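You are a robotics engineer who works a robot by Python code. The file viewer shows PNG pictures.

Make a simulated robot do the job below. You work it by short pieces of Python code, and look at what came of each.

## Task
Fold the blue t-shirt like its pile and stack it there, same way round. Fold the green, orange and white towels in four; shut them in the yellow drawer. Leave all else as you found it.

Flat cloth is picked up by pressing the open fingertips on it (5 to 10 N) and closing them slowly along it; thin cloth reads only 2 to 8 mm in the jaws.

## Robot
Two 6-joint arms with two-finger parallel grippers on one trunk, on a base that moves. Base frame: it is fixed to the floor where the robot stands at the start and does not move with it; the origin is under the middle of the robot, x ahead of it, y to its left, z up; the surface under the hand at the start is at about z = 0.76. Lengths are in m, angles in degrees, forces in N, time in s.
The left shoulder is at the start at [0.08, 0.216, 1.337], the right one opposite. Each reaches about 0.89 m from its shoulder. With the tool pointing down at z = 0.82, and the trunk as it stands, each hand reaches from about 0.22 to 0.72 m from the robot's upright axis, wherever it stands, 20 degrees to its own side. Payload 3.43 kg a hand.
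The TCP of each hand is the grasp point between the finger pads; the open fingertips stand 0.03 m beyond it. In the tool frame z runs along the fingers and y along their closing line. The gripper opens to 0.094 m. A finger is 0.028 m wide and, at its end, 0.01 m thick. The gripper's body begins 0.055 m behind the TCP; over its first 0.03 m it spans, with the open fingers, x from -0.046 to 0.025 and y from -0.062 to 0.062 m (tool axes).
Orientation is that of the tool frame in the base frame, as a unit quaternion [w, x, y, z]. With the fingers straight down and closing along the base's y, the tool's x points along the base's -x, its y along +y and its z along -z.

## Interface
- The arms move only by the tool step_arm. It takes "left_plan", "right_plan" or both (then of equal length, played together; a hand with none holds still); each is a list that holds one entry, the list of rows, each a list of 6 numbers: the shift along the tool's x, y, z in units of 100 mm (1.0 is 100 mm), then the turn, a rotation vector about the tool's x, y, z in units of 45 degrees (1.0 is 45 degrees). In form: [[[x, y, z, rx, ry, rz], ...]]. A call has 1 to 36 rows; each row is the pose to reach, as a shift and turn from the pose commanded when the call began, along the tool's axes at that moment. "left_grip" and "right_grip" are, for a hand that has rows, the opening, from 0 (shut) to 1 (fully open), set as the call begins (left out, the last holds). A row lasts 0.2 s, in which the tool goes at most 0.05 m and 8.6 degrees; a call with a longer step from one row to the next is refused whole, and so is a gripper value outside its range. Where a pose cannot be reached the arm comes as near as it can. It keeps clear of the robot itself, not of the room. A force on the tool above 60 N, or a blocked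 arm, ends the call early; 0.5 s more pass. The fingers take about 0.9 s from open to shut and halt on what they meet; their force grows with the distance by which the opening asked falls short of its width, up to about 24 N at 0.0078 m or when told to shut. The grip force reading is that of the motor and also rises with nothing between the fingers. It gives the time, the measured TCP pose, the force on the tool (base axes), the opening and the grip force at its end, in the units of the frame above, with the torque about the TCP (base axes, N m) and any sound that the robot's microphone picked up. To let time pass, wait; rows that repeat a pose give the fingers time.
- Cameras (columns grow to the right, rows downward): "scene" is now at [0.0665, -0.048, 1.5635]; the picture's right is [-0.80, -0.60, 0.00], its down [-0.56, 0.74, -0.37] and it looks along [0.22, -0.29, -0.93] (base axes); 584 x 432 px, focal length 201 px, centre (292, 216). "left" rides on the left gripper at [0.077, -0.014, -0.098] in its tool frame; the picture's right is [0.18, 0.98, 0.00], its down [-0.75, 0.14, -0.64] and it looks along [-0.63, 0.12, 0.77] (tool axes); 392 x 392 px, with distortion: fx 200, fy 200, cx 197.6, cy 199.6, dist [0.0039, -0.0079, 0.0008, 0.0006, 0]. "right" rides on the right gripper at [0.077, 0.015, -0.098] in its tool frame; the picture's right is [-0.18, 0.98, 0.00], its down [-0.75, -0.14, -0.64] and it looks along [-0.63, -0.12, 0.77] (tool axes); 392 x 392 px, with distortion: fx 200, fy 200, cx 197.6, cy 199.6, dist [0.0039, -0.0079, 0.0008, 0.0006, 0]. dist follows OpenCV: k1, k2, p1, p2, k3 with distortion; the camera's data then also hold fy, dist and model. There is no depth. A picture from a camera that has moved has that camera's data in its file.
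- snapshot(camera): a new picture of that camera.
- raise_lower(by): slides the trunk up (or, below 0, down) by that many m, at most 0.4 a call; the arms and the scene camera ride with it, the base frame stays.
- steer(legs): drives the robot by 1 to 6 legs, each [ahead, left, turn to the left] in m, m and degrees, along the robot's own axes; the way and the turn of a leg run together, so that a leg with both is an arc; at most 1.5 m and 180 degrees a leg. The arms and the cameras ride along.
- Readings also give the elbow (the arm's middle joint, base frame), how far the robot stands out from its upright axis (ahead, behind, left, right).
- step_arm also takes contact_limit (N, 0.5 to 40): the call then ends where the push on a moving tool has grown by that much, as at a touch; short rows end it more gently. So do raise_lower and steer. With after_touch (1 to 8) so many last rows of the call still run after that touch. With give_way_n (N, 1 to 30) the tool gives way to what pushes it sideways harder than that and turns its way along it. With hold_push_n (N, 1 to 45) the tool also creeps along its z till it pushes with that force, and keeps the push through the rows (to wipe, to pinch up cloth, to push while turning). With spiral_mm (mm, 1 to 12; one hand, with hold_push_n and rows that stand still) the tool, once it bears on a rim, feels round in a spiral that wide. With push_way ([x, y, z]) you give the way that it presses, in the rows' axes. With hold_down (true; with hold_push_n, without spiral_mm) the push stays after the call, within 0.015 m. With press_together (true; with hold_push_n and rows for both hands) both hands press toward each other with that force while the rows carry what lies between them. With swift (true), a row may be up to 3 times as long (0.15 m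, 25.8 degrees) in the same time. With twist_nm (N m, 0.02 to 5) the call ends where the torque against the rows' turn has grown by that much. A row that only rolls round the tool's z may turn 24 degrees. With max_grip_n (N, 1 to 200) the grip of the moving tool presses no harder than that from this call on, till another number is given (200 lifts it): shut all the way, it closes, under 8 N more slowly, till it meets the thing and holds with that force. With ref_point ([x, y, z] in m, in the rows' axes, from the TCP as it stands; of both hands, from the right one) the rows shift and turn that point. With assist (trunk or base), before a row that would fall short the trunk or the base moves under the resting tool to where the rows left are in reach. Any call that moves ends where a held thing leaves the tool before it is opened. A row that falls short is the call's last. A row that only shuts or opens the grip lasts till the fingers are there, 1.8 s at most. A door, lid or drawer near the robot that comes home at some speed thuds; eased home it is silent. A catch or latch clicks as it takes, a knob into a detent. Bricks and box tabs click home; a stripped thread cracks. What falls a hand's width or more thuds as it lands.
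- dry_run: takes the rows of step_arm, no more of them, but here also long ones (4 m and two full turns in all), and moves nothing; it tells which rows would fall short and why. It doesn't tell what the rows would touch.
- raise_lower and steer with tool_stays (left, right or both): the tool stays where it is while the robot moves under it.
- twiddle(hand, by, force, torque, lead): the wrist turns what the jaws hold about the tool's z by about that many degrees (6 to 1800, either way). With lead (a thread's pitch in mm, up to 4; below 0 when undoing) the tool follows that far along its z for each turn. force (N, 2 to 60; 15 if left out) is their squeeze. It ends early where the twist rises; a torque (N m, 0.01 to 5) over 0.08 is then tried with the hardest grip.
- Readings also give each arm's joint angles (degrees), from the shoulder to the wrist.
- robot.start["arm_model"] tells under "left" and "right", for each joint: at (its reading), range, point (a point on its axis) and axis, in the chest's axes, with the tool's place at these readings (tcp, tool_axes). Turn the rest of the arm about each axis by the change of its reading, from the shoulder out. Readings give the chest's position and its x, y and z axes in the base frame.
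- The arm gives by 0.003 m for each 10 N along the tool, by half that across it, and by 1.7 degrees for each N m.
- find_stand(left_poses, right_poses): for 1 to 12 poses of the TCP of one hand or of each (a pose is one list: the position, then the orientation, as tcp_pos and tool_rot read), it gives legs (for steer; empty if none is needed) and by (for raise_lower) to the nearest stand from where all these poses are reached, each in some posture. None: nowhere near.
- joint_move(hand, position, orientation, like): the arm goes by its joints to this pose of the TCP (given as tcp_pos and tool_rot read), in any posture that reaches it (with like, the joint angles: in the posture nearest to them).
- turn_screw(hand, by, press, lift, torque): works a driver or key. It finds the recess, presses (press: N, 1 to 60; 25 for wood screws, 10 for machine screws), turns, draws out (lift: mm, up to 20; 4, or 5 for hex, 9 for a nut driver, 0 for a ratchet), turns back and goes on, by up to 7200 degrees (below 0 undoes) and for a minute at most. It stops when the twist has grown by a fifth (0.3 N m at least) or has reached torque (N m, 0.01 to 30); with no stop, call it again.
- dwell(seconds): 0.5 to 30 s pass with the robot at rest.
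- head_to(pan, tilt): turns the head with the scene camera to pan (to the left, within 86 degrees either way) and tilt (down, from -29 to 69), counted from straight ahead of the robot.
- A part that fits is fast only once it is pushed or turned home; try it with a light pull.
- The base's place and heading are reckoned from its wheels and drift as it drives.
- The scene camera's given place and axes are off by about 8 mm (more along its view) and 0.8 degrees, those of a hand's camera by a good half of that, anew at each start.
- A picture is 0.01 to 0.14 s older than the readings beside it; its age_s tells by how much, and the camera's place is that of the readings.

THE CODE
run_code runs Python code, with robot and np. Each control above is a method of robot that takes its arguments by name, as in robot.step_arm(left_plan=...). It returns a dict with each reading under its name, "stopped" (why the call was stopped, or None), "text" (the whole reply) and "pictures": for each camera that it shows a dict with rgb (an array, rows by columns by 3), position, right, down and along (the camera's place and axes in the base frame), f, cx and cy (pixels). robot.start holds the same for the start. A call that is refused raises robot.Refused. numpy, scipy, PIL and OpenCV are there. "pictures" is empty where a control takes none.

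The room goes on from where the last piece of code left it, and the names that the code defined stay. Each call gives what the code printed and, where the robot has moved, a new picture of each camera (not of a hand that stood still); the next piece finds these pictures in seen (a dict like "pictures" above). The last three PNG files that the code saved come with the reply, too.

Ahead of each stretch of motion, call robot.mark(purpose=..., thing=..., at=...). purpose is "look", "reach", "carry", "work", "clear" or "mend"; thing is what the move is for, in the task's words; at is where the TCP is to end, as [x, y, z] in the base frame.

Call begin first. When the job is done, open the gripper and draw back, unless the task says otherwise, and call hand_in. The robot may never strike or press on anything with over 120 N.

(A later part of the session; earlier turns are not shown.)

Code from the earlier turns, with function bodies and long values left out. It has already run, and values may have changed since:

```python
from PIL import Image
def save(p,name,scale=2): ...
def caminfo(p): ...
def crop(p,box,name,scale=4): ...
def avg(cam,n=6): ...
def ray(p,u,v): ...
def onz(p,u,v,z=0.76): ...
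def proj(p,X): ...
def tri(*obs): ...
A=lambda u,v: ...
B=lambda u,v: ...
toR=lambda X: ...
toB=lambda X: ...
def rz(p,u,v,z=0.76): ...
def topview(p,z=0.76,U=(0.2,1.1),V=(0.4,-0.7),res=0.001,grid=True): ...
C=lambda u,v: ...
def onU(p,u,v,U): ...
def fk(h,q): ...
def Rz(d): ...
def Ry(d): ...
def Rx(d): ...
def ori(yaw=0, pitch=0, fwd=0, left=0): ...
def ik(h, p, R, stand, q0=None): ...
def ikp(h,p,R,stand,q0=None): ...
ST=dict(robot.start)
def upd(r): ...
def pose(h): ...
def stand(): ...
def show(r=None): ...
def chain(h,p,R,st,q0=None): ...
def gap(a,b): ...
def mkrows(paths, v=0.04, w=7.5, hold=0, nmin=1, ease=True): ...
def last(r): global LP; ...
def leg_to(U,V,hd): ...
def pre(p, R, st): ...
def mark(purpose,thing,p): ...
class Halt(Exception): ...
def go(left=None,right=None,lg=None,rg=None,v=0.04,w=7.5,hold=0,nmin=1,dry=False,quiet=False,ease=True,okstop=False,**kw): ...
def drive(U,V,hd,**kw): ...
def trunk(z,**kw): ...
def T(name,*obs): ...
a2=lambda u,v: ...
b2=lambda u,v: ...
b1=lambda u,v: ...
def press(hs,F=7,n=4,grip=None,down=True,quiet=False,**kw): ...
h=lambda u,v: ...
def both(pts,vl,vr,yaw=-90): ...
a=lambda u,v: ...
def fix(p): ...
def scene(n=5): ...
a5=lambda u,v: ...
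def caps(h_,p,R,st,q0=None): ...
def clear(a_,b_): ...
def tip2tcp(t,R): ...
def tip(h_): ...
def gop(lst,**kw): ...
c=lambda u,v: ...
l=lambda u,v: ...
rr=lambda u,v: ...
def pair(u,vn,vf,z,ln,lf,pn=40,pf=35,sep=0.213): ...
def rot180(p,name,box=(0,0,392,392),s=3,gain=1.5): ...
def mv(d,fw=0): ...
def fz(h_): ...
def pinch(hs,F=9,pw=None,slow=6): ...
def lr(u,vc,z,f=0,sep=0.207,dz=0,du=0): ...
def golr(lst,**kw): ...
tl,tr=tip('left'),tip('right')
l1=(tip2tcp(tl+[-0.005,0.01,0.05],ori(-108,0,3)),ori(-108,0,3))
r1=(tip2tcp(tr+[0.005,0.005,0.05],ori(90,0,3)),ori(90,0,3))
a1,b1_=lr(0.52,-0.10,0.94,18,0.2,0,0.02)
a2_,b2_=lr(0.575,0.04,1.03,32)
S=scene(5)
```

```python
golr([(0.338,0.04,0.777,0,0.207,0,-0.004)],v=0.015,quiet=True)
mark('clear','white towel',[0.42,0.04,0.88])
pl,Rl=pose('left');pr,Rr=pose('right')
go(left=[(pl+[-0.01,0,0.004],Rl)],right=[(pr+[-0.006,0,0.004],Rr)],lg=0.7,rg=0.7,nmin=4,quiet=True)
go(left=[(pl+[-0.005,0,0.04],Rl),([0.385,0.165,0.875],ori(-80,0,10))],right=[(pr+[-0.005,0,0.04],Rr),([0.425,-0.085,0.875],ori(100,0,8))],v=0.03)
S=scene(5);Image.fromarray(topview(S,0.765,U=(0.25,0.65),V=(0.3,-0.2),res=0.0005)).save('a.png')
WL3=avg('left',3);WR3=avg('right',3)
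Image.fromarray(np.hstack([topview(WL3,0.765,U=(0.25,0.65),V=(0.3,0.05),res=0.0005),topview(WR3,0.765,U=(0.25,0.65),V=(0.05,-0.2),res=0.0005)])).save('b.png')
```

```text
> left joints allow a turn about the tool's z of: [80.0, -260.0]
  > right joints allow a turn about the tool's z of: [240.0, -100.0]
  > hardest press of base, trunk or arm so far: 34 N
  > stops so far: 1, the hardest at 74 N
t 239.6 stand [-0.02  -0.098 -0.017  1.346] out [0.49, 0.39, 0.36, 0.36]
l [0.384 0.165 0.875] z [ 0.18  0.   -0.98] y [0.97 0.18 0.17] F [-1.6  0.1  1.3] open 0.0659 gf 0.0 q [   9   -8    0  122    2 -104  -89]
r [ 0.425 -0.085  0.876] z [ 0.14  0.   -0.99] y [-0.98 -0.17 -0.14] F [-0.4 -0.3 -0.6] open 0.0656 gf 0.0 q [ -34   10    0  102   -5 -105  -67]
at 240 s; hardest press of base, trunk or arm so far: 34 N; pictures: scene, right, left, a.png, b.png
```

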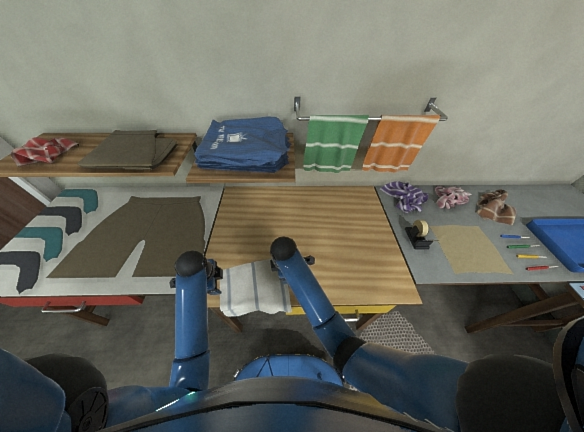

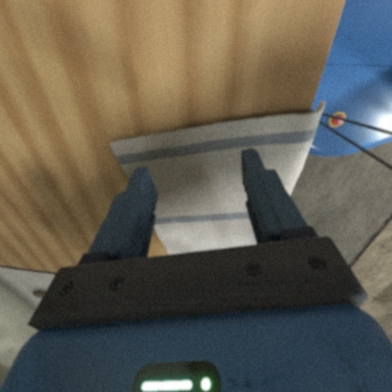

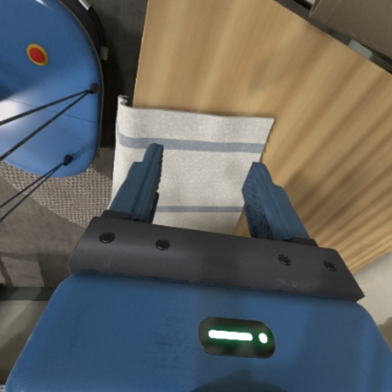

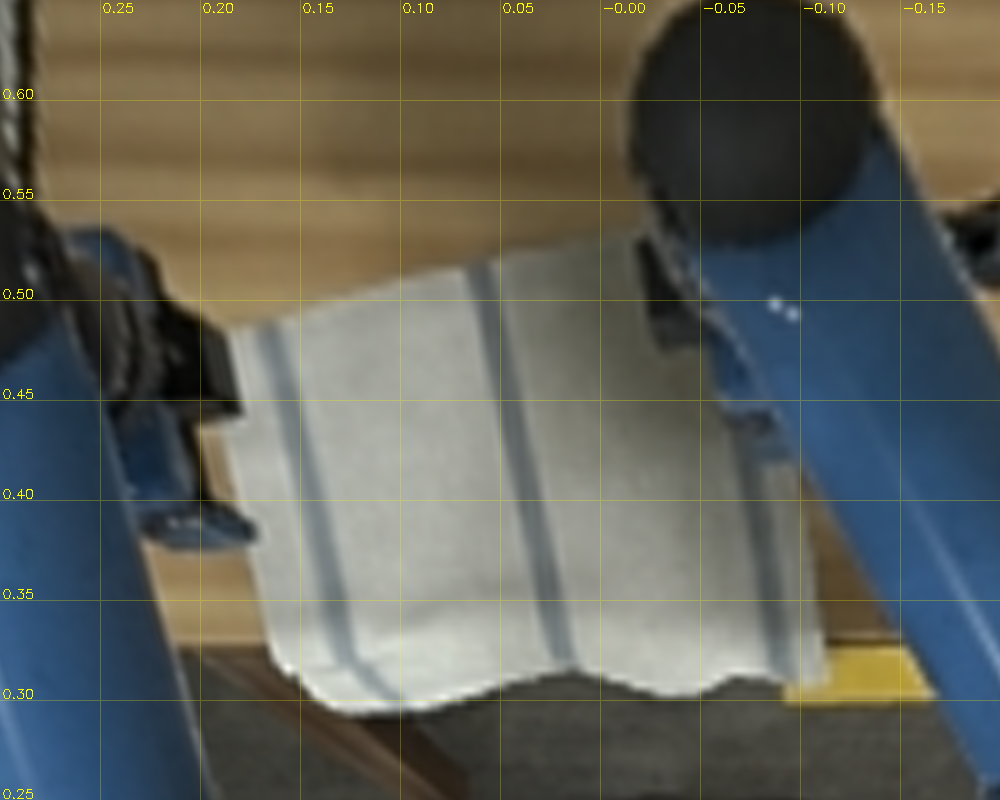

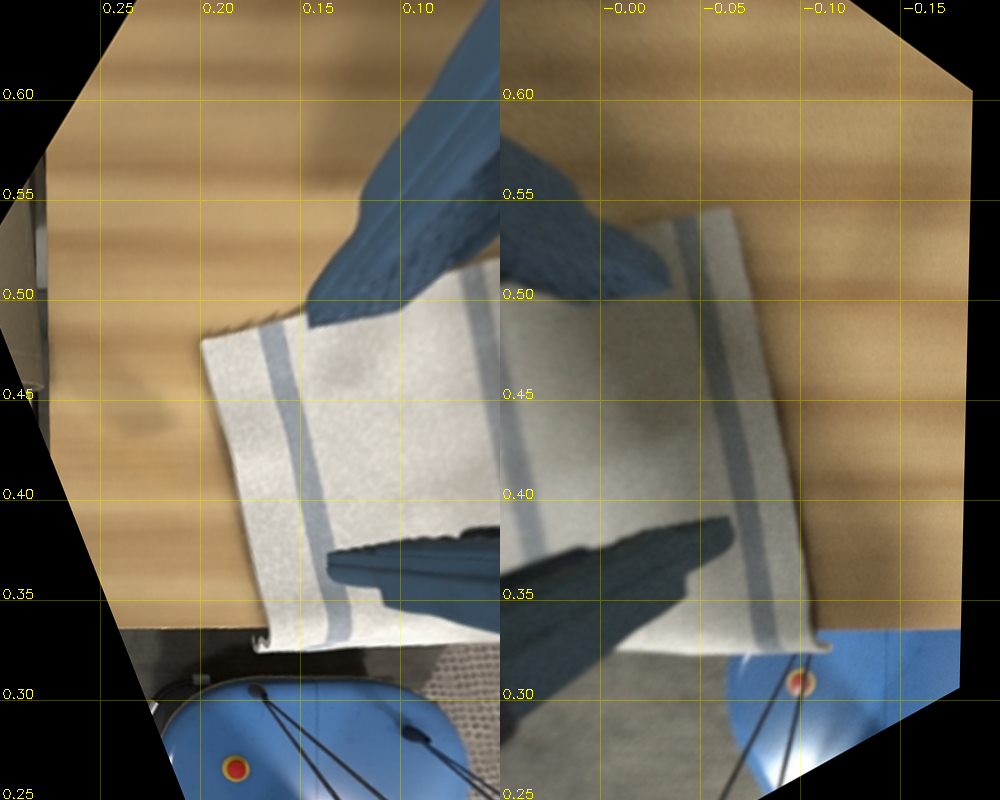

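```python
mark('work','white towel',[0.60,0.16,0.80])
Rl=ori(-85,0,6);Rr=ori(95,0,10)
go(left=[(tip2tcp([0.45,0.165,0.80],Rl),Rl),(tip2tcp([0.462,0.165,0.772],Rl),Rl)],right=[(tip2tcp([0.50,-0.05,0.80],Rr),Rr),(tip2tcp([0.513,-0.045,0.772],Rr),Rr)],lg=0.1,rg=0.1,v=0.025,quiet=True)
press(['left','right'],5,5,down=False)
pl,Rl=pose('left');pr,Rr=pose('right')
go(left=[(pl+[0.143,0.004,0],Rx(0)@Rz(-5)@Rl)],right=[(pr+[0.083,-0.003,0],Rz(-5)@Rr)],v=0.015,hold_push_n=5)
S=scene(5);Image.fromarray(topview(S,0.765,U=(0.25,0.70),V=(0.3,-0.2),res=0.0005)).save('a.png')
```

```text
> left joints allow a turn about the tool's z of: [80.0, -260.0]
  > right joints allow a turn about the tool's z of: [230.0, -110.0]
  > hardest press of base, trunk or arm so far: 34 N
  > stops so far: 1, the hardest at 74 N
t 242.6 stand [-0.02  -0.098 -0.017  1.346] out [0.57, 0.39, 0.37, 0.36]
l [0.46  0.165 0.795] z [ 0.1  -0.   -0.99] y [0.99 0.09 0.1 ] F [-1.5  1.   4.1] open 0.0098 gf 0.2 q [  7   4   0  95   1 -93 -92]
r [ 0.509 -0.045  0.798] z [ 0.17 -0.01 -0.98] y [-0.98 -0.08 -0.17] F [0.3 1.3 1.9] open 0.0091 gf 0.1 q [-33  23   0  69  -6 -84 -61]
  > left joints allow a turn about the tool's z of: [70.0, -260.0]
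  > right joints allow a turn about the tool's z of: [230.0, -110.0]
  > hardest press of base, trunk or arm so far: 34 N
  > stops so far: 1, the hardest at 74 N
t 245.3 stand [-0.02  -0.098 -0.017  1.345] out [0.66, 0.39, 0.37, 0.36]
l [0.603 0.168 0.796] z [ 0.1  -0.01 -0.99] y [0.99 0.   0.1 ] F [-0.5 -1.8  2.1] open 0.0096 gf 0.1 q [  6  29   0  59   1 -82 -96]
r [ 0.592 -0.048  0.797] z [ 0.18 -0.02 -0.98] y [-0.98 -0.   -0.18] F [-1.5 -0.4  2.4] open 0.0093 gf 0.1 q [-28  39   0  42  -6 -72 -60]
at 245 s; hardest press of base, trunk or arm so far: 34 N; pictures: scene, right, left, a.png
```

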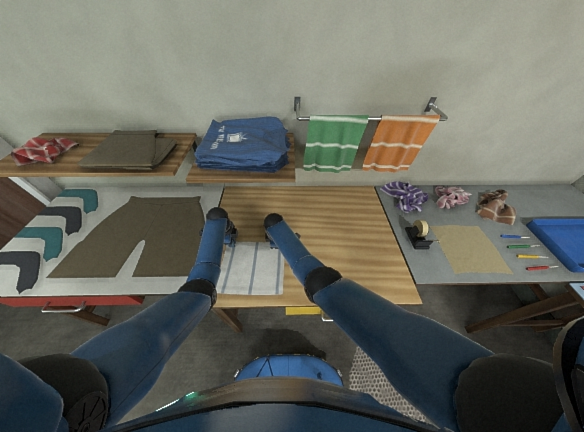

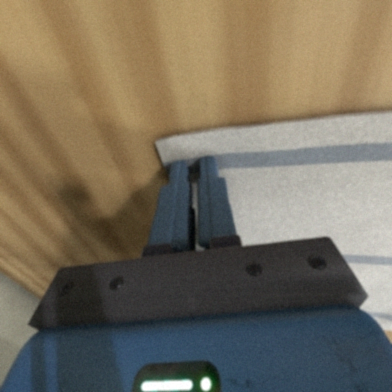

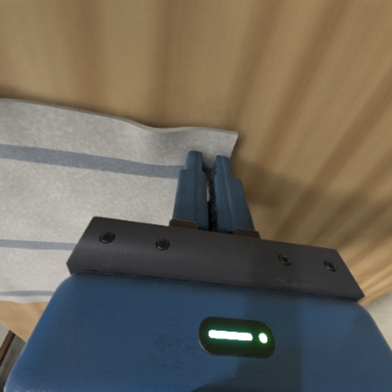

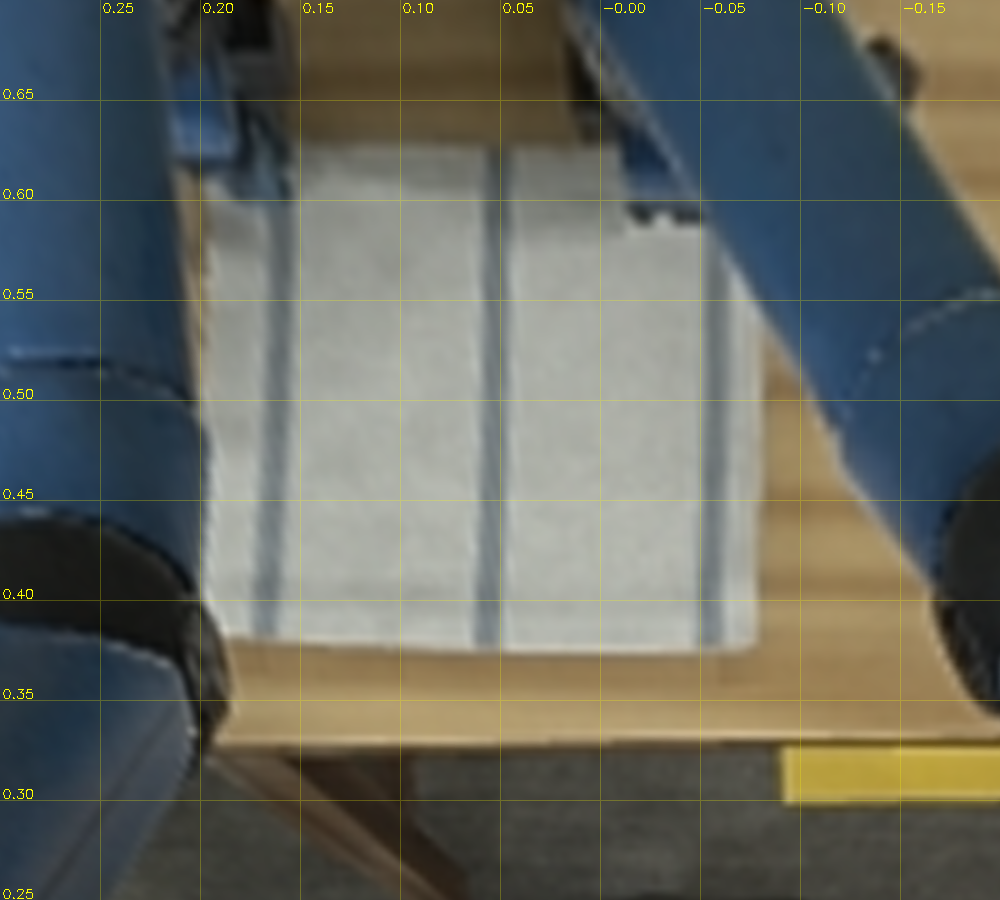

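```python
mark('reach','white towel',[0.503,0.17,0.80])
Rl=ori(-90);Rr=ori(90);pl,Rl0=pose('left');pr,Rr0=pose('right')
go(left=[(pl+[-0.005,0,0.018],Rl0),([0.54,0.17,0.84],Rl),([0.503,0.17,0.835],Rl)],right=[(pr+[-0.005,0,0.018],Rr0),([0.54,-0.054,0.84],Rr),([0.502,-0.054,0.835],Rr)],v=0.025,quiet=True,lg=0.2,rg=0.2)
WL3=avg('left',3);WR3=avg('right',3)
Image.fromarray(np.hstack([topview(WL3,0.765,U=(0.3,0.7),V=(0.3,0.05),res=0.0005),topview(WR3,0.765,U=(0.3,0.7),V=(0.05,-0.2),res=0.0005)])).save('b.png')
```

```text
at 247 s; hardest press of base, trunk or arm so far: 34 N; pictures: scene, right, left, b.png
```

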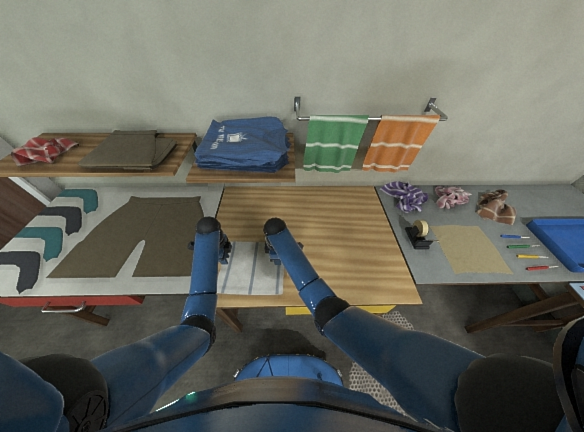

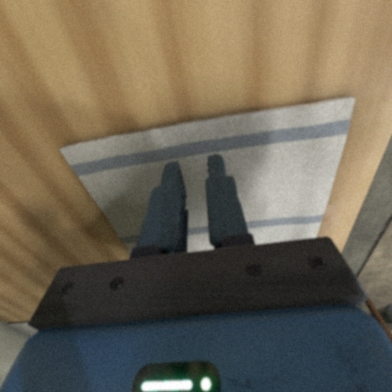

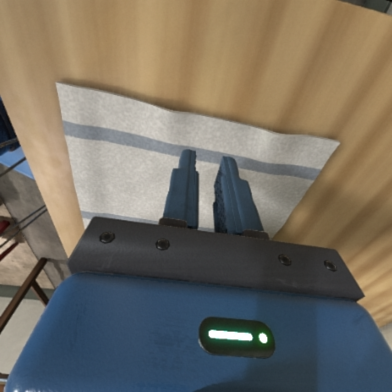

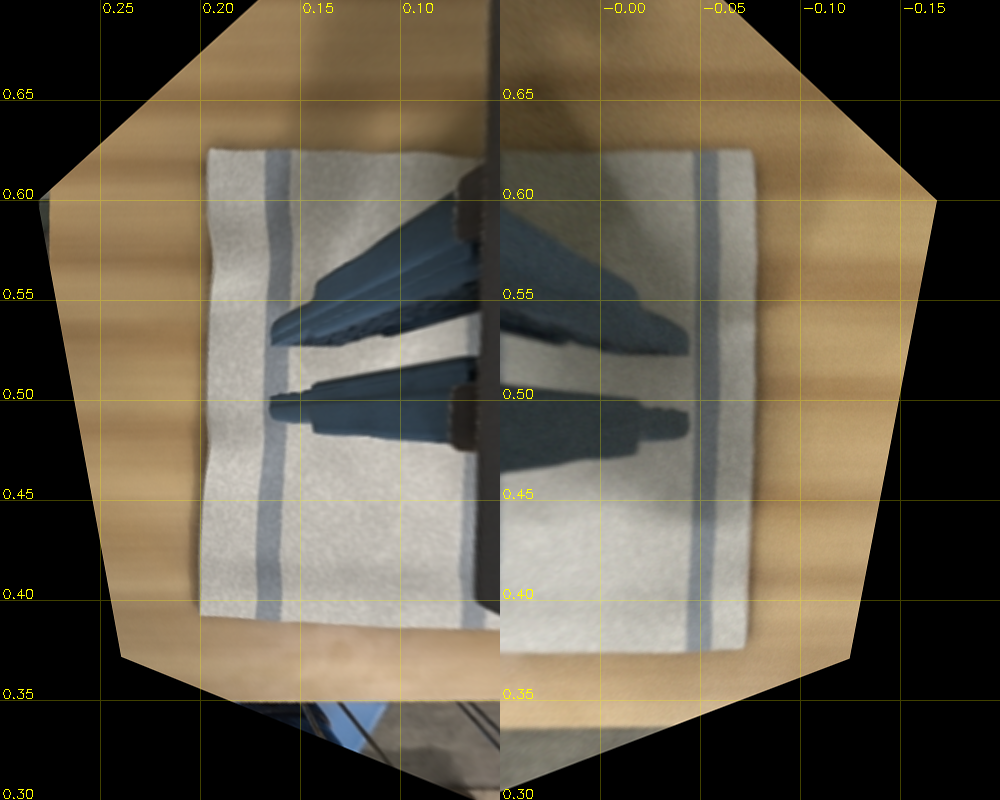

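```python
go(left=[([0.505,0.169,0.803],Rl)],right=[([0.50,-0.048,0.803],Rr)],lg=0.72,rg=0.72,v=0.015,nmin=3,quiet=True)
pinch(['left','right'])
if min(ST['left_opening'],ST['right_opening'])>0.002:
    mark('work','white towel',[0.56,0.06,0.92])
    golr([(0.508,0.06,0.81,0,0.218,0,0.004),(0.535,0.06,0.87,5,0.219,0,0.002),(0.575,0.06,0.90,10,0.22)],v=0.025)
S=scene(4);rot180(S,'a.png',(160,170,360,330),6,1.2)
```

```text
press [(7.9, np.float64(0.7941)), (6.0, np.float64(0.7946))]
press [(8.2, np.float64(0.7939)), (7.6, np.float64(0.7944))]
slow 256.8 [(0.0166, 4.5), (0.0163, 4.1)]
  > left joints allow a turn about the tool's z of: [70.0, -260.0]
  > right joints allow a turn about the tool's z of: [230.0, -110.0]
  > hardest press of base, trunk or arm so far: 34 N
  > stops so far: 1, the hardest at 74 N
t 258.0 stand [-0.021 -0.098 -0.017  1.346] out [0.57, 0.39, 0.37, 0.36]
l [0.505 0.169 0.794] z [ 0.01  0.   -1.  ] y [1.   0.   0.01] F [-0.4 -0.7  8.2] open 0.013 gf 21.4 q [  6  15   0  81   0 -95 -96]
r [ 0.501 -0.047  0.794] z [ 0.01  0.   -1.  ] y [-1.    0.   -0.01] F [0.7 1.  9.3] open 0.0125 gf 22.9 q [-31  27   0  62   0 -89 -59]
  > left joints allow a turn about the tool's z of: [70.0, -260.0]
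  > right joints allow a turn about the tool's z of: [230.0, -110.0]
  > hardest press of base, trunk or arm so far: 34 N
  > stops so far: 1, the hardest at 74 N
t 260.2 stand [-0.019 -0.098 -0.017  1.345] out [0.63, 0.39, 0.38, 0.36]
l [0.571 0.171 0.925] z [ 0.16 -0.01 -0.99] y [ 0.99 -0.    0.16] F [-0.6 -1.5 -1.4] open 0.0123 gf 20.1 q [   6   23    0   92    1 -106  -96]
r [ 0.57  -0.049  0.925] z [ 0.17 -0.   -0.99] y [-0.99 -0.01 -0.17] F [-0.4  0.4 -1.9] open 0.0122 gf 21.8 q [ -29   34    0   74   -5 -100  -62]
at 261 s; hardest press of base, trunk or arm so far: 34 N; pictures: scene, right, left, a.png
```

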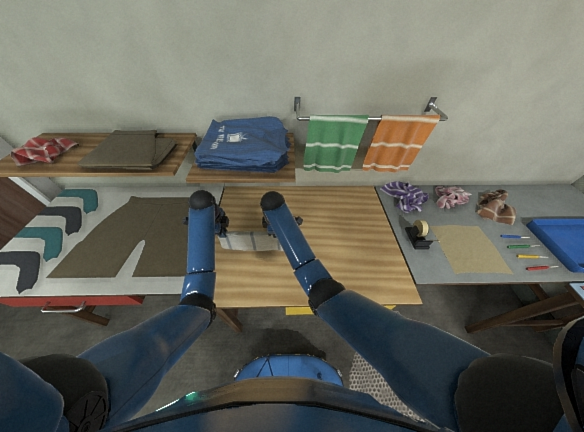

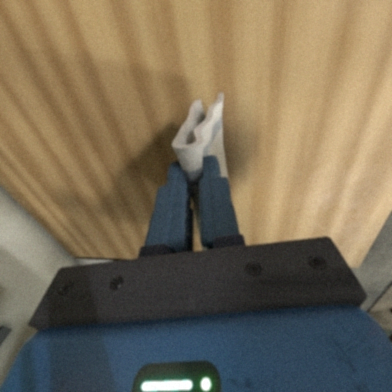

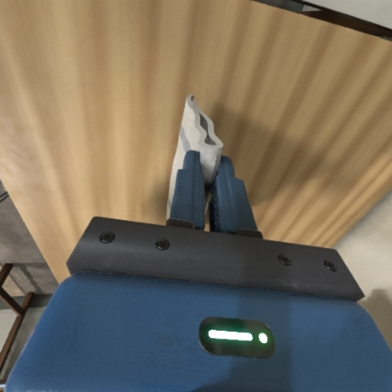

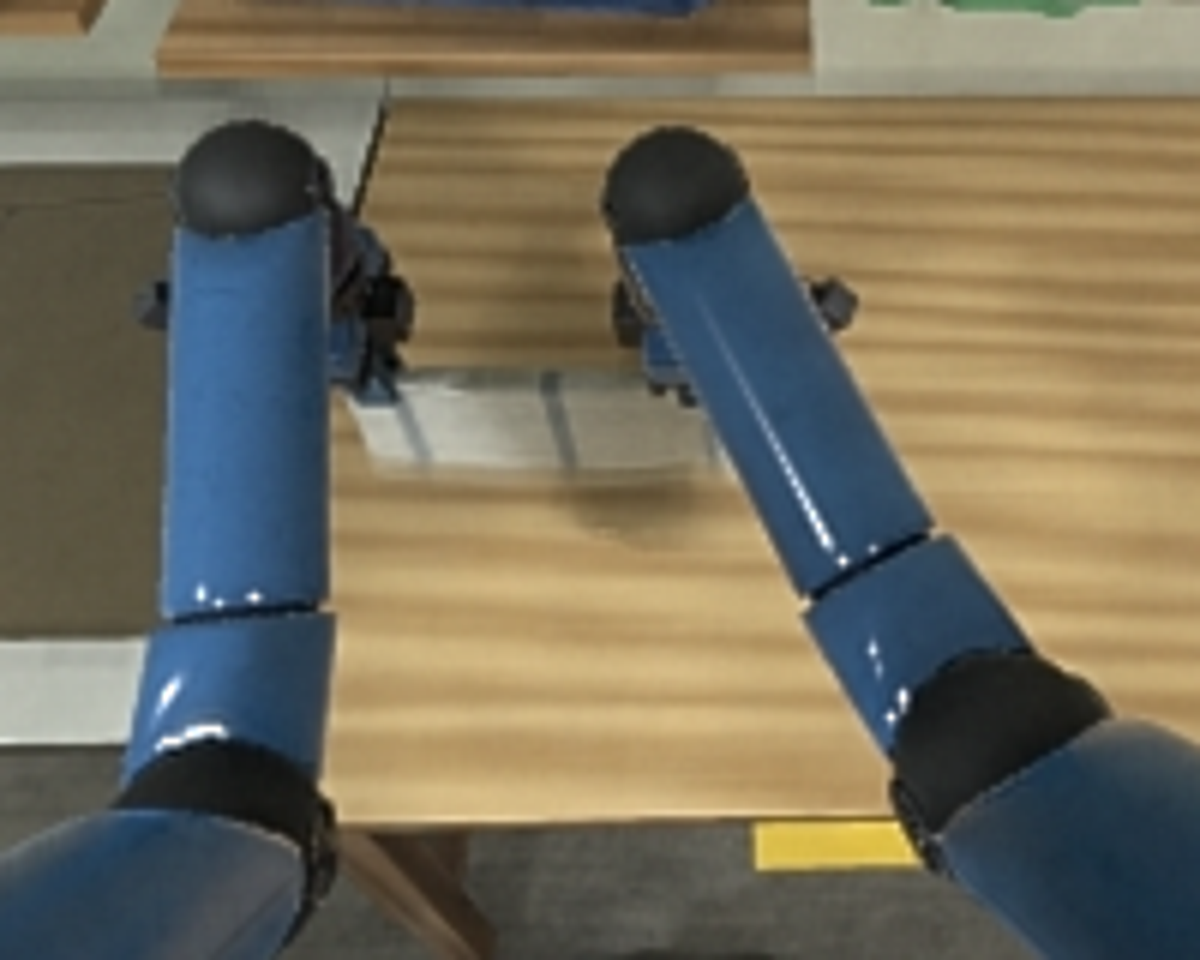

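```python
mark('work','white towel',[0.39,0.06,0.81])
golr([(0.565,0.06,0.862,16,0.22),(0.51,0.06,0.825,26,0.22),(0.45,0.06,0.795,32,0.22),(0.41,0.06,0.785,32,0.22)],v=0.018,quiet=True)
a_=avg('left',2);b_=avg('right',2);Image.fromarray(np.hstack([a_['rgb'],b_['rgb']])).save('b.png')
mark('clear','white towel',[0.36,0.06,0.9])
pl,Rl=pose('left');pr,Rr=pose('right')
go(left=[(pl+[-0.003,0,0.004],Rl)],right=[(pr+[-0.003,0,0.004],Rr)],lg=0.36,rg=0.36,nmin=3,quiet=True)
go(left=[(pl+[-0.03,0,0.035],Rl),([0.39,0.15,0.93],ori(-90,0,28))],right=[(pr+[-0.03,0,0.035],Rr),([0.39,-0.12,0.93],ori(90,0,28))],v=0.03)
S=scene(5);Image.fromarray(topview(S,0.77,U=(0.25,0.70),V=(0.3,-0.2),res=0.0005)).save('a.png')
```

```text
> left joints allow a turn about the tool's z of: [70.0, -270.0]
  > right joints allow a turn about the tool's z of: [220.0, -110.0]
  > hardest press of base, trunk or arm so far: 34 N
  > stops so far: 1, the hardest at 74 N
t 267.6 stand [-0.019 -0.098 -0.017  1.345] out [0.45, 0.39, 0.36, 0.36]
l [0.391 0.15  0.93 ] z [ 0.46 -0.   -0.89] y [ 0.89 -0.    0.46] F [ 0.6 -1.1  0.7] open 0.0339 gf 0.1 q [  8 -15   0 135   4 -92 -97]
r [ 0.39  -0.12   0.931] z [ 0.47 -0.   -0.88] y [-0.88 -0.01 -0.47] F [-0.8 -0.1  1.1] open 0.0338 gf 0.1 q [-40  -4   0 125 -18 -98 -57]
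at 268 s; hardest press of base, trunk or arm so far: 34 N; pictures: scene, right, left, b.png, a.png
```

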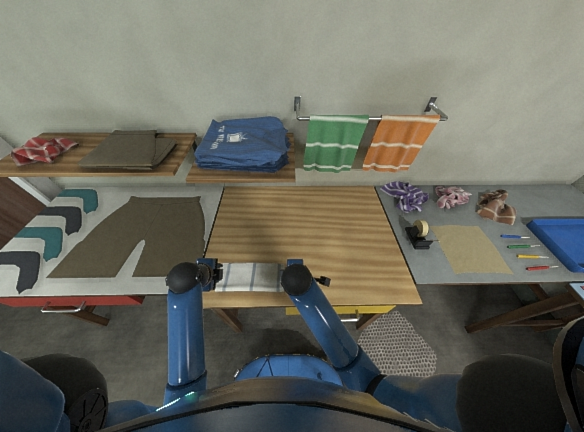

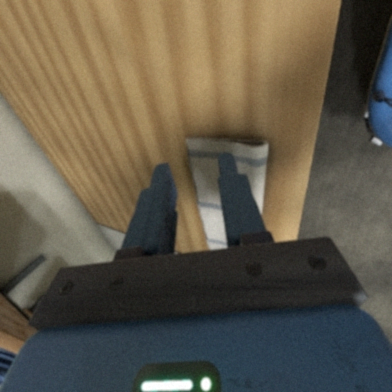

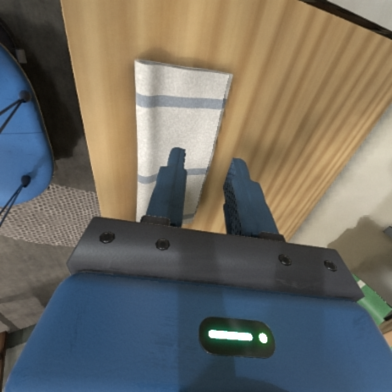

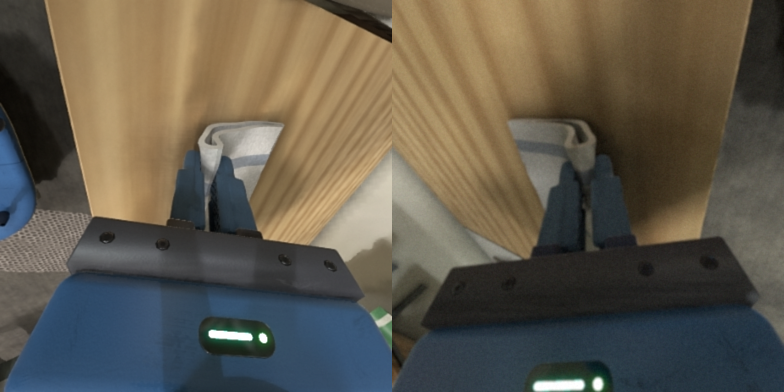

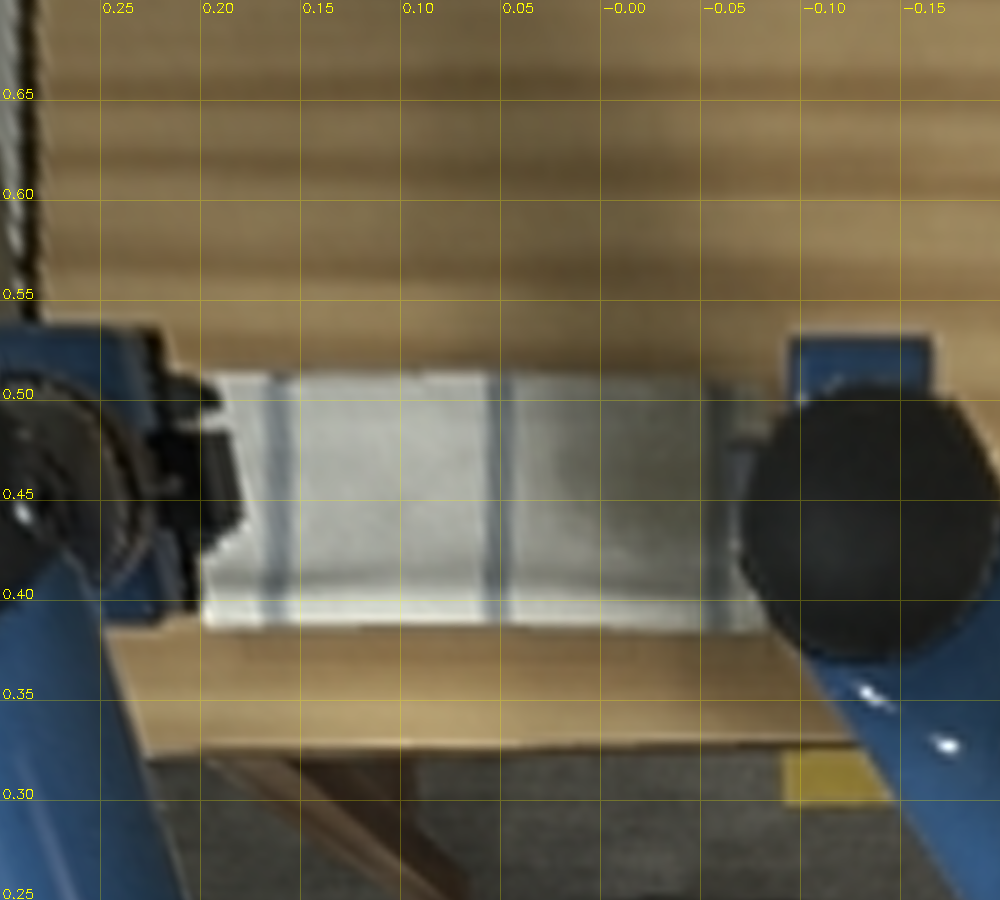

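```python
mark('reach','green towel',[0.87,-0.30,1.26])
drive(0.07,-0.30,0)
trunk(1.45)
def railp(vc,back,f=55,sep=0.17,U=0.887,z=1.238):
    zt=np.array([np.sin(np.radians(f)),0,-np.cos(np.radians(f))]);t=np.array([U,vc,z])-back*zt
    return (t[0],vc,t[2],f,sep)
golr([(0.62,-0.265,1.20,45,0.2),railp(-0.298,0.085)],lg=0.5,rg=0.5)
GL=avg('left',4);GR=avg('right',4);SG=scene(5)
rot180(GL,'a.png',(0,0,392,260),3,1.2);rot180(GR,'b.png',(0,0,392,260),3,1.3)
```

```text
> hardest press of base, trunk or arm so far: 34 N
  > stops so far: 1, the hardest at 74 N
t 269.9 stand [ 0.065 -0.29  -0.081  1.346] out [0.45, 0.4, 0.36, 0.37]
l [ 0.481 -0.054  0.931] z [ 0.47 -0.   -0.88] y [ 0.88 -0.    0.47] F [-0.4 -0.3  0.1] open 0.0339 gf 0.0 q [  6 -14   0 134   2 -93 -95]
r [ 0.48  -0.324  0.932] z [ 0.47 -0.01 -0.88] y [-0.88 -0.   -0.47] F [-0.4 -0.7  0.6] open 0.0338 gf 0.0 q [-38  -5   0 125 -17 -97 -58]
  > hardest press of base, trunk or arm so far: 34 N
  > stops so far: 1, the hardest at 74 N
t 271.7 stand [ 0.064 -0.29  -0.081  1.45 ] out [0.45, 0.4, 0.36, 0.37]
l [ 0.48  -0.054  1.035] z [ 0.47 -0.   -0.88] y [ 0.88 -0.    0.47] F [-2.   0.1 -0.5] open 0.0339 gf 0.1 q [  6 -14   0 134   2 -93 -95]
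r [ 0.479 -0.325  1.035] z [ 0.47 -0.01 -0.88] y [-0.88 -0.   -0.47] F [ 1.1 -1.2  0.9] open 0.0338 gf 0.2 q [-38  -5   0 125 -17 -97 -58]
  > left joints allow a turn about the tool's z of: [90.0, -250.0]
  > right joints allow a turn about the tool's z of: [250.0, -90.0]
  > hardest press of base, trunk or arm so far: 34 N
  > stops so far: 1, the hardest at 74 N
t 275.5 stand [ 0.064 -0.29  -0.075  1.45 ] out [0.77, 0.4, 0.36, 0.37]
l [ 0.796 -0.217  1.301] z [ 0.82 -0.   -0.58] y [ 0.58 -0.    0.82] F [-1.5 -4.2  0.8] open 0.047 gf 0.0 q [-16  41   0  98 -14 -86 -80]
r [ 0.795 -0.384  1.302] z [ 0.82 -0.   -0.58] y [-0.58  0.   -0.82] F [-0.1  0.1  2.3] open 0.0467 gf 0.0 q [-14  41   0  99 -11 -86 -80]
at 276 s; hardest press of base, trunk or arm so far: 34 N; pictures: scene, right, left, a.png, b.png
```

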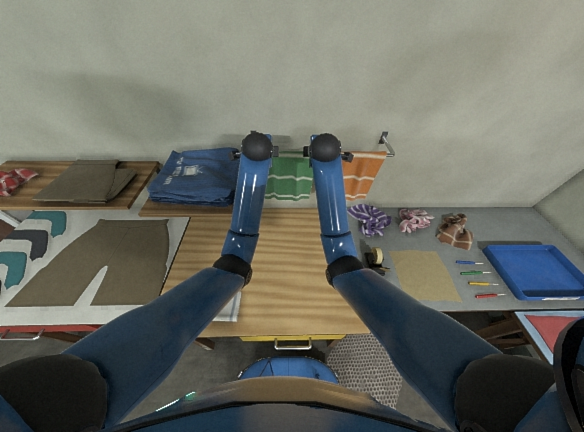

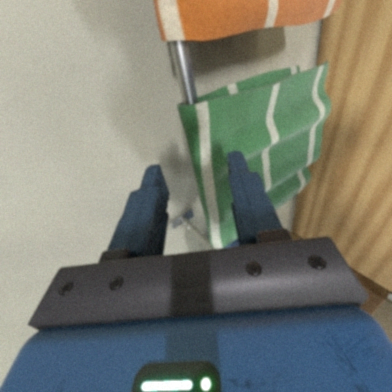

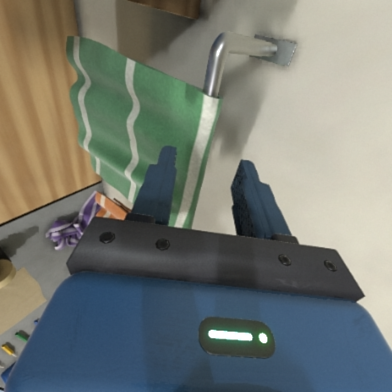

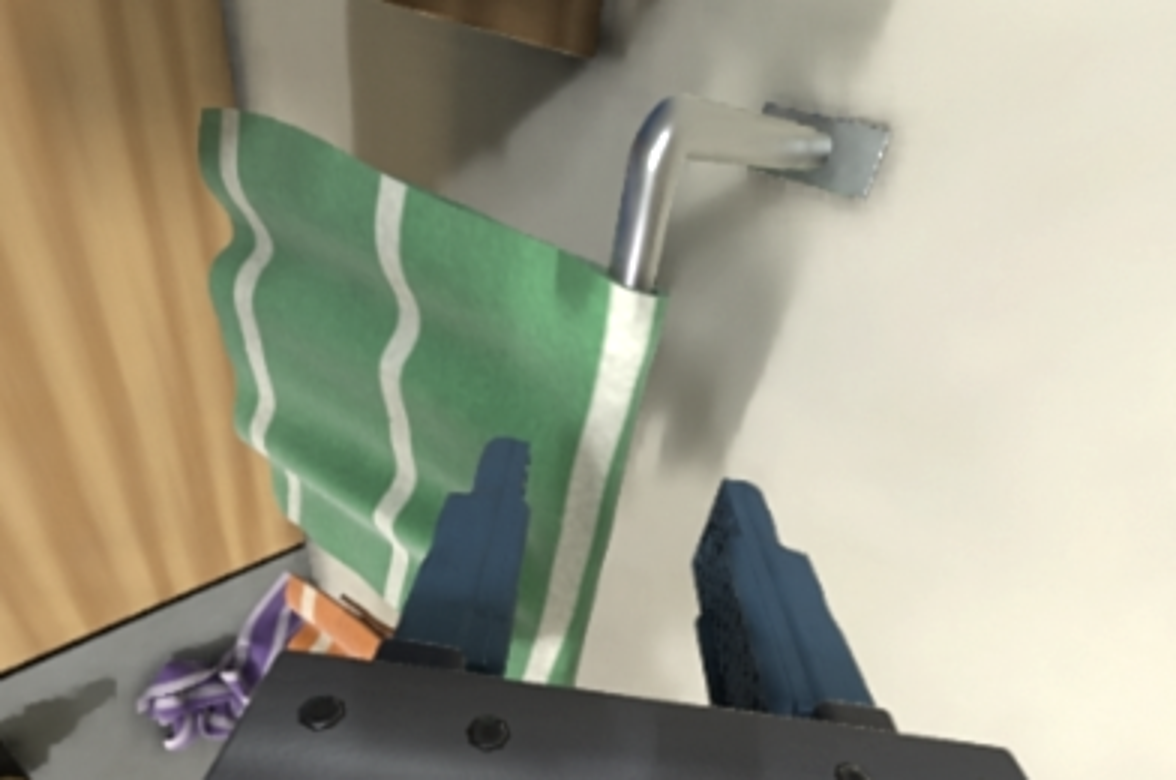

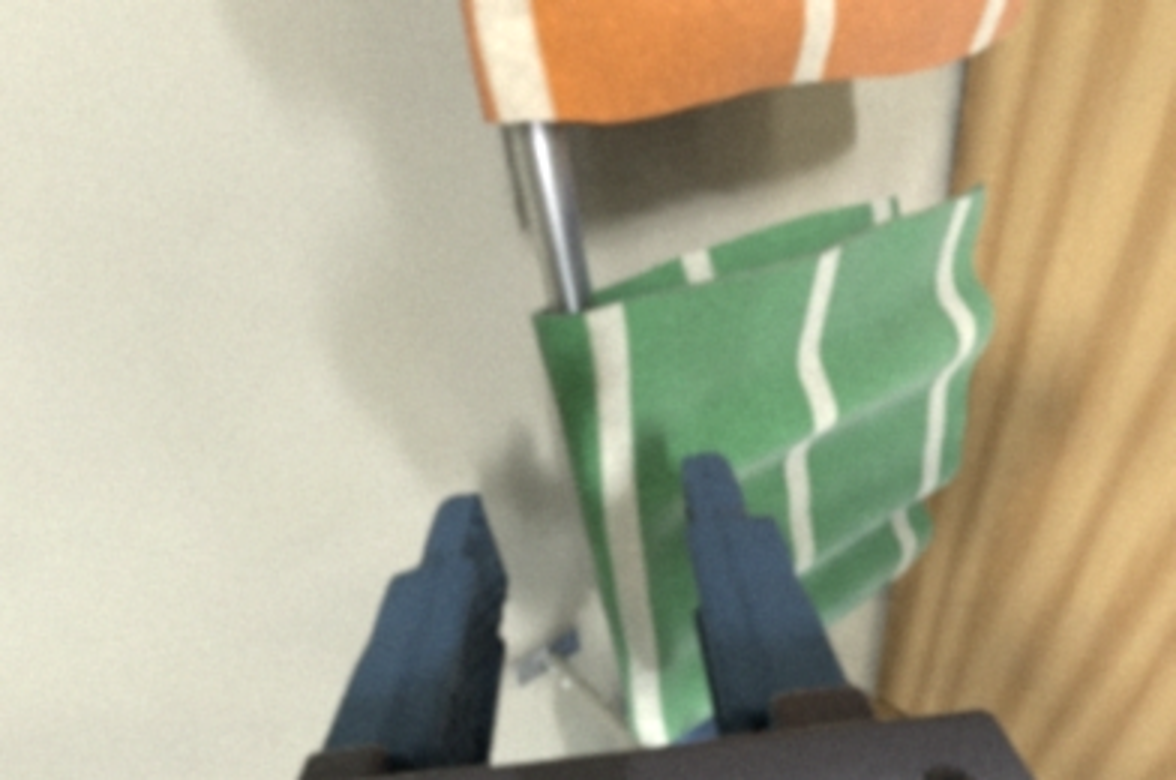

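```python
g=lambda u,v:(u/3-0.5,v/3-0.5)
T('plate',(GL,*g(825,148)),(GR,*g(552,657)))
T('stripe L end',(GL,*g(632,290)),(GR,*g(652,745)))
T('mid stripe R end',(GL,*g(392,603)),(GR,*g(829,250)))
T('bot stripe R end',(GL,*g(294,521)),(GR,*g(963,197)))
T('bot stripe L end',(GL,*g(230,109)),(GR,*g(898,577)))
for n,p,uv in [('L',GL,(635,280)),('L',GL,(648,180)),('R',GR,(573,305)),('R',GR,(540,128))]:
    print(n,toR(p['position']).round(3),[onU(p,*g(*uv),U).round(4).tolist() for U in (0.87,0.885,0.90)])
for n,p,a1,a2_ in [('L',GL,(611,262),(661,270)),('R',GR,(557,300),(592,296))]:
    d1=ray(p,*g(*a1))[1];d2=ray(p,*g(*a2_))[1];print(n,'ang',np.arccos(d1@d2))
rot180(SG,'a.png',(220,115,410,215),6,1.2)
```

```text
plate [ 1.032 -0.138  1.237] [0.0039, 0.0039]
stripe L end [ 0.885 -0.183  1.244] [0.0001, 0.0001]
mid stripe R end [ 0.889 -0.396  1.117] [0.0036, 0.0036]
bot stripe R end [ 0.895 -0.393  1.014] [0.0041, 0.0041]
bot stripe L end [ 0.887 -0.172  1.028] [0.0038, 0.0038]
L [ 0.707 -0.141  1.344] [[0.87, -0.1768, 1.2528], [0.885, -0.1802, 1.2444], [0.9, -0.1835, 1.2359]]
L [ 0.707 -0.141  1.344] [[0.87, -0.1539, 1.2505], [0.885, -0.1551, 1.2419], [0.9, -0.1563, 1.2332]]
R [ 0.707 -0.461  1.347] [[0.87, -0.4166, 1.2495], [0.885, -0.4125, 1.2405], [0.9, -0.4084, 1.2316]]
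R [ 0.707 -0.461  1.347] [[0.87, -0.458, 1.2491], [0.885, -0.4577, 1.2402], [0.9, -0.4575, 1.2312]]
L ang 0.07356265925401975
R ang 0.052401937558237396
at 276 s; hardest press of base, trunk or arm so far: 34 N; pictures: a.png
```

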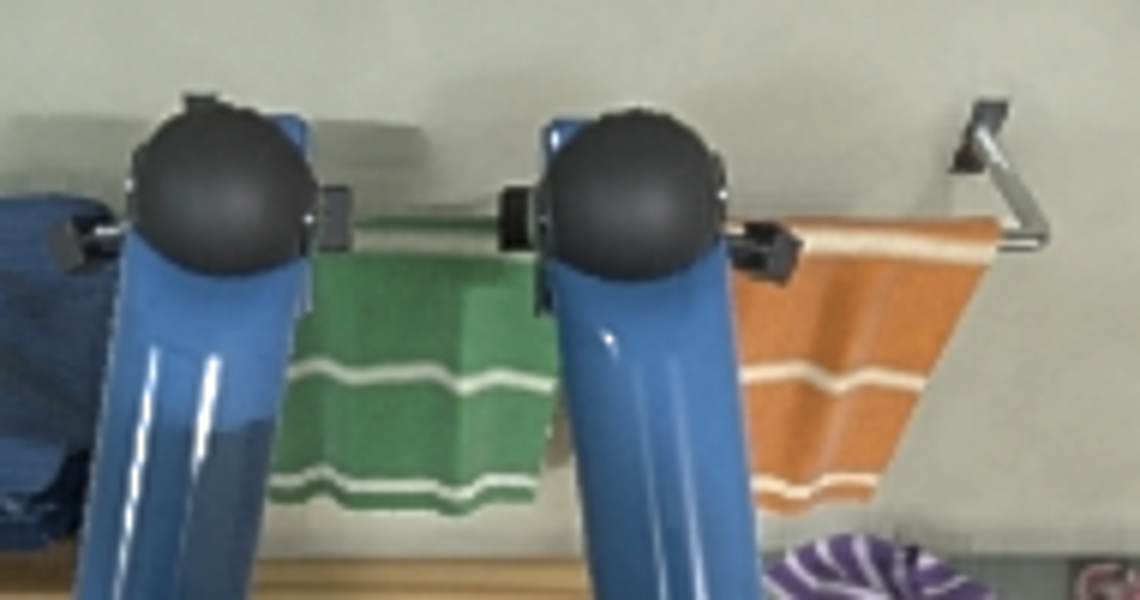

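```python
def rp(h_,V,back,f,U=0.895,z=1.237):
    R=ori(-90 if h_=='left' else 90,0,f);return (tip2tcp(np.array([U,V,z])-back*R[:,2],R),R)
mark('reach','green towel',rp('left',-0.211,-0.014,58)[0])
go(left=[rp('left',-0.211,0.022,58)],right=[rp('right',-0.382,0.022,78)],v=0.025,w=6)
GL2=avg('left',4);GR2=avg('right',4)
rot180(GL2,'a.png',(60,0,330,250),4,1.2);rot180(GR2,'b.png',(60,0,330,250),4,1.3)
```

```text
> left joints allow a turn about the tool's z of: [90.0, -250.0]
  > right joints allow a turn about the tool's z of: [240.0, -100.0]
  > hardest press of base, trunk or arm so far: 34 N
  > stops so far: 1, the hardest at 74 N
t 277.6 stand [ 0.064 -0.29  -0.075  1.45 ] out [0.82, 0.4, 0.36, 0.37]
l [ 0.85  -0.21   1.265] z [ 0.85 -0.   -0.53] y [ 0.53 -0.    0.85] F [-0.5 -0.2  0.8] open 0.047 gf 0.1 q [-14  43   0  85 -13 -71 -78]
r [ 0.844 -0.382  1.249] z [ 0.98 -0.   -0.21] y [-0.21 -0.   -0.98] F [1.3 0.  2.1] open 0.0467 gf 0.0 q [-14  32   0  89 -20 -45 -72]
at 278 s; hardest press of base, trunk or arm so far: 34 N; pictures: scene, right, left, a.png, b.png
```

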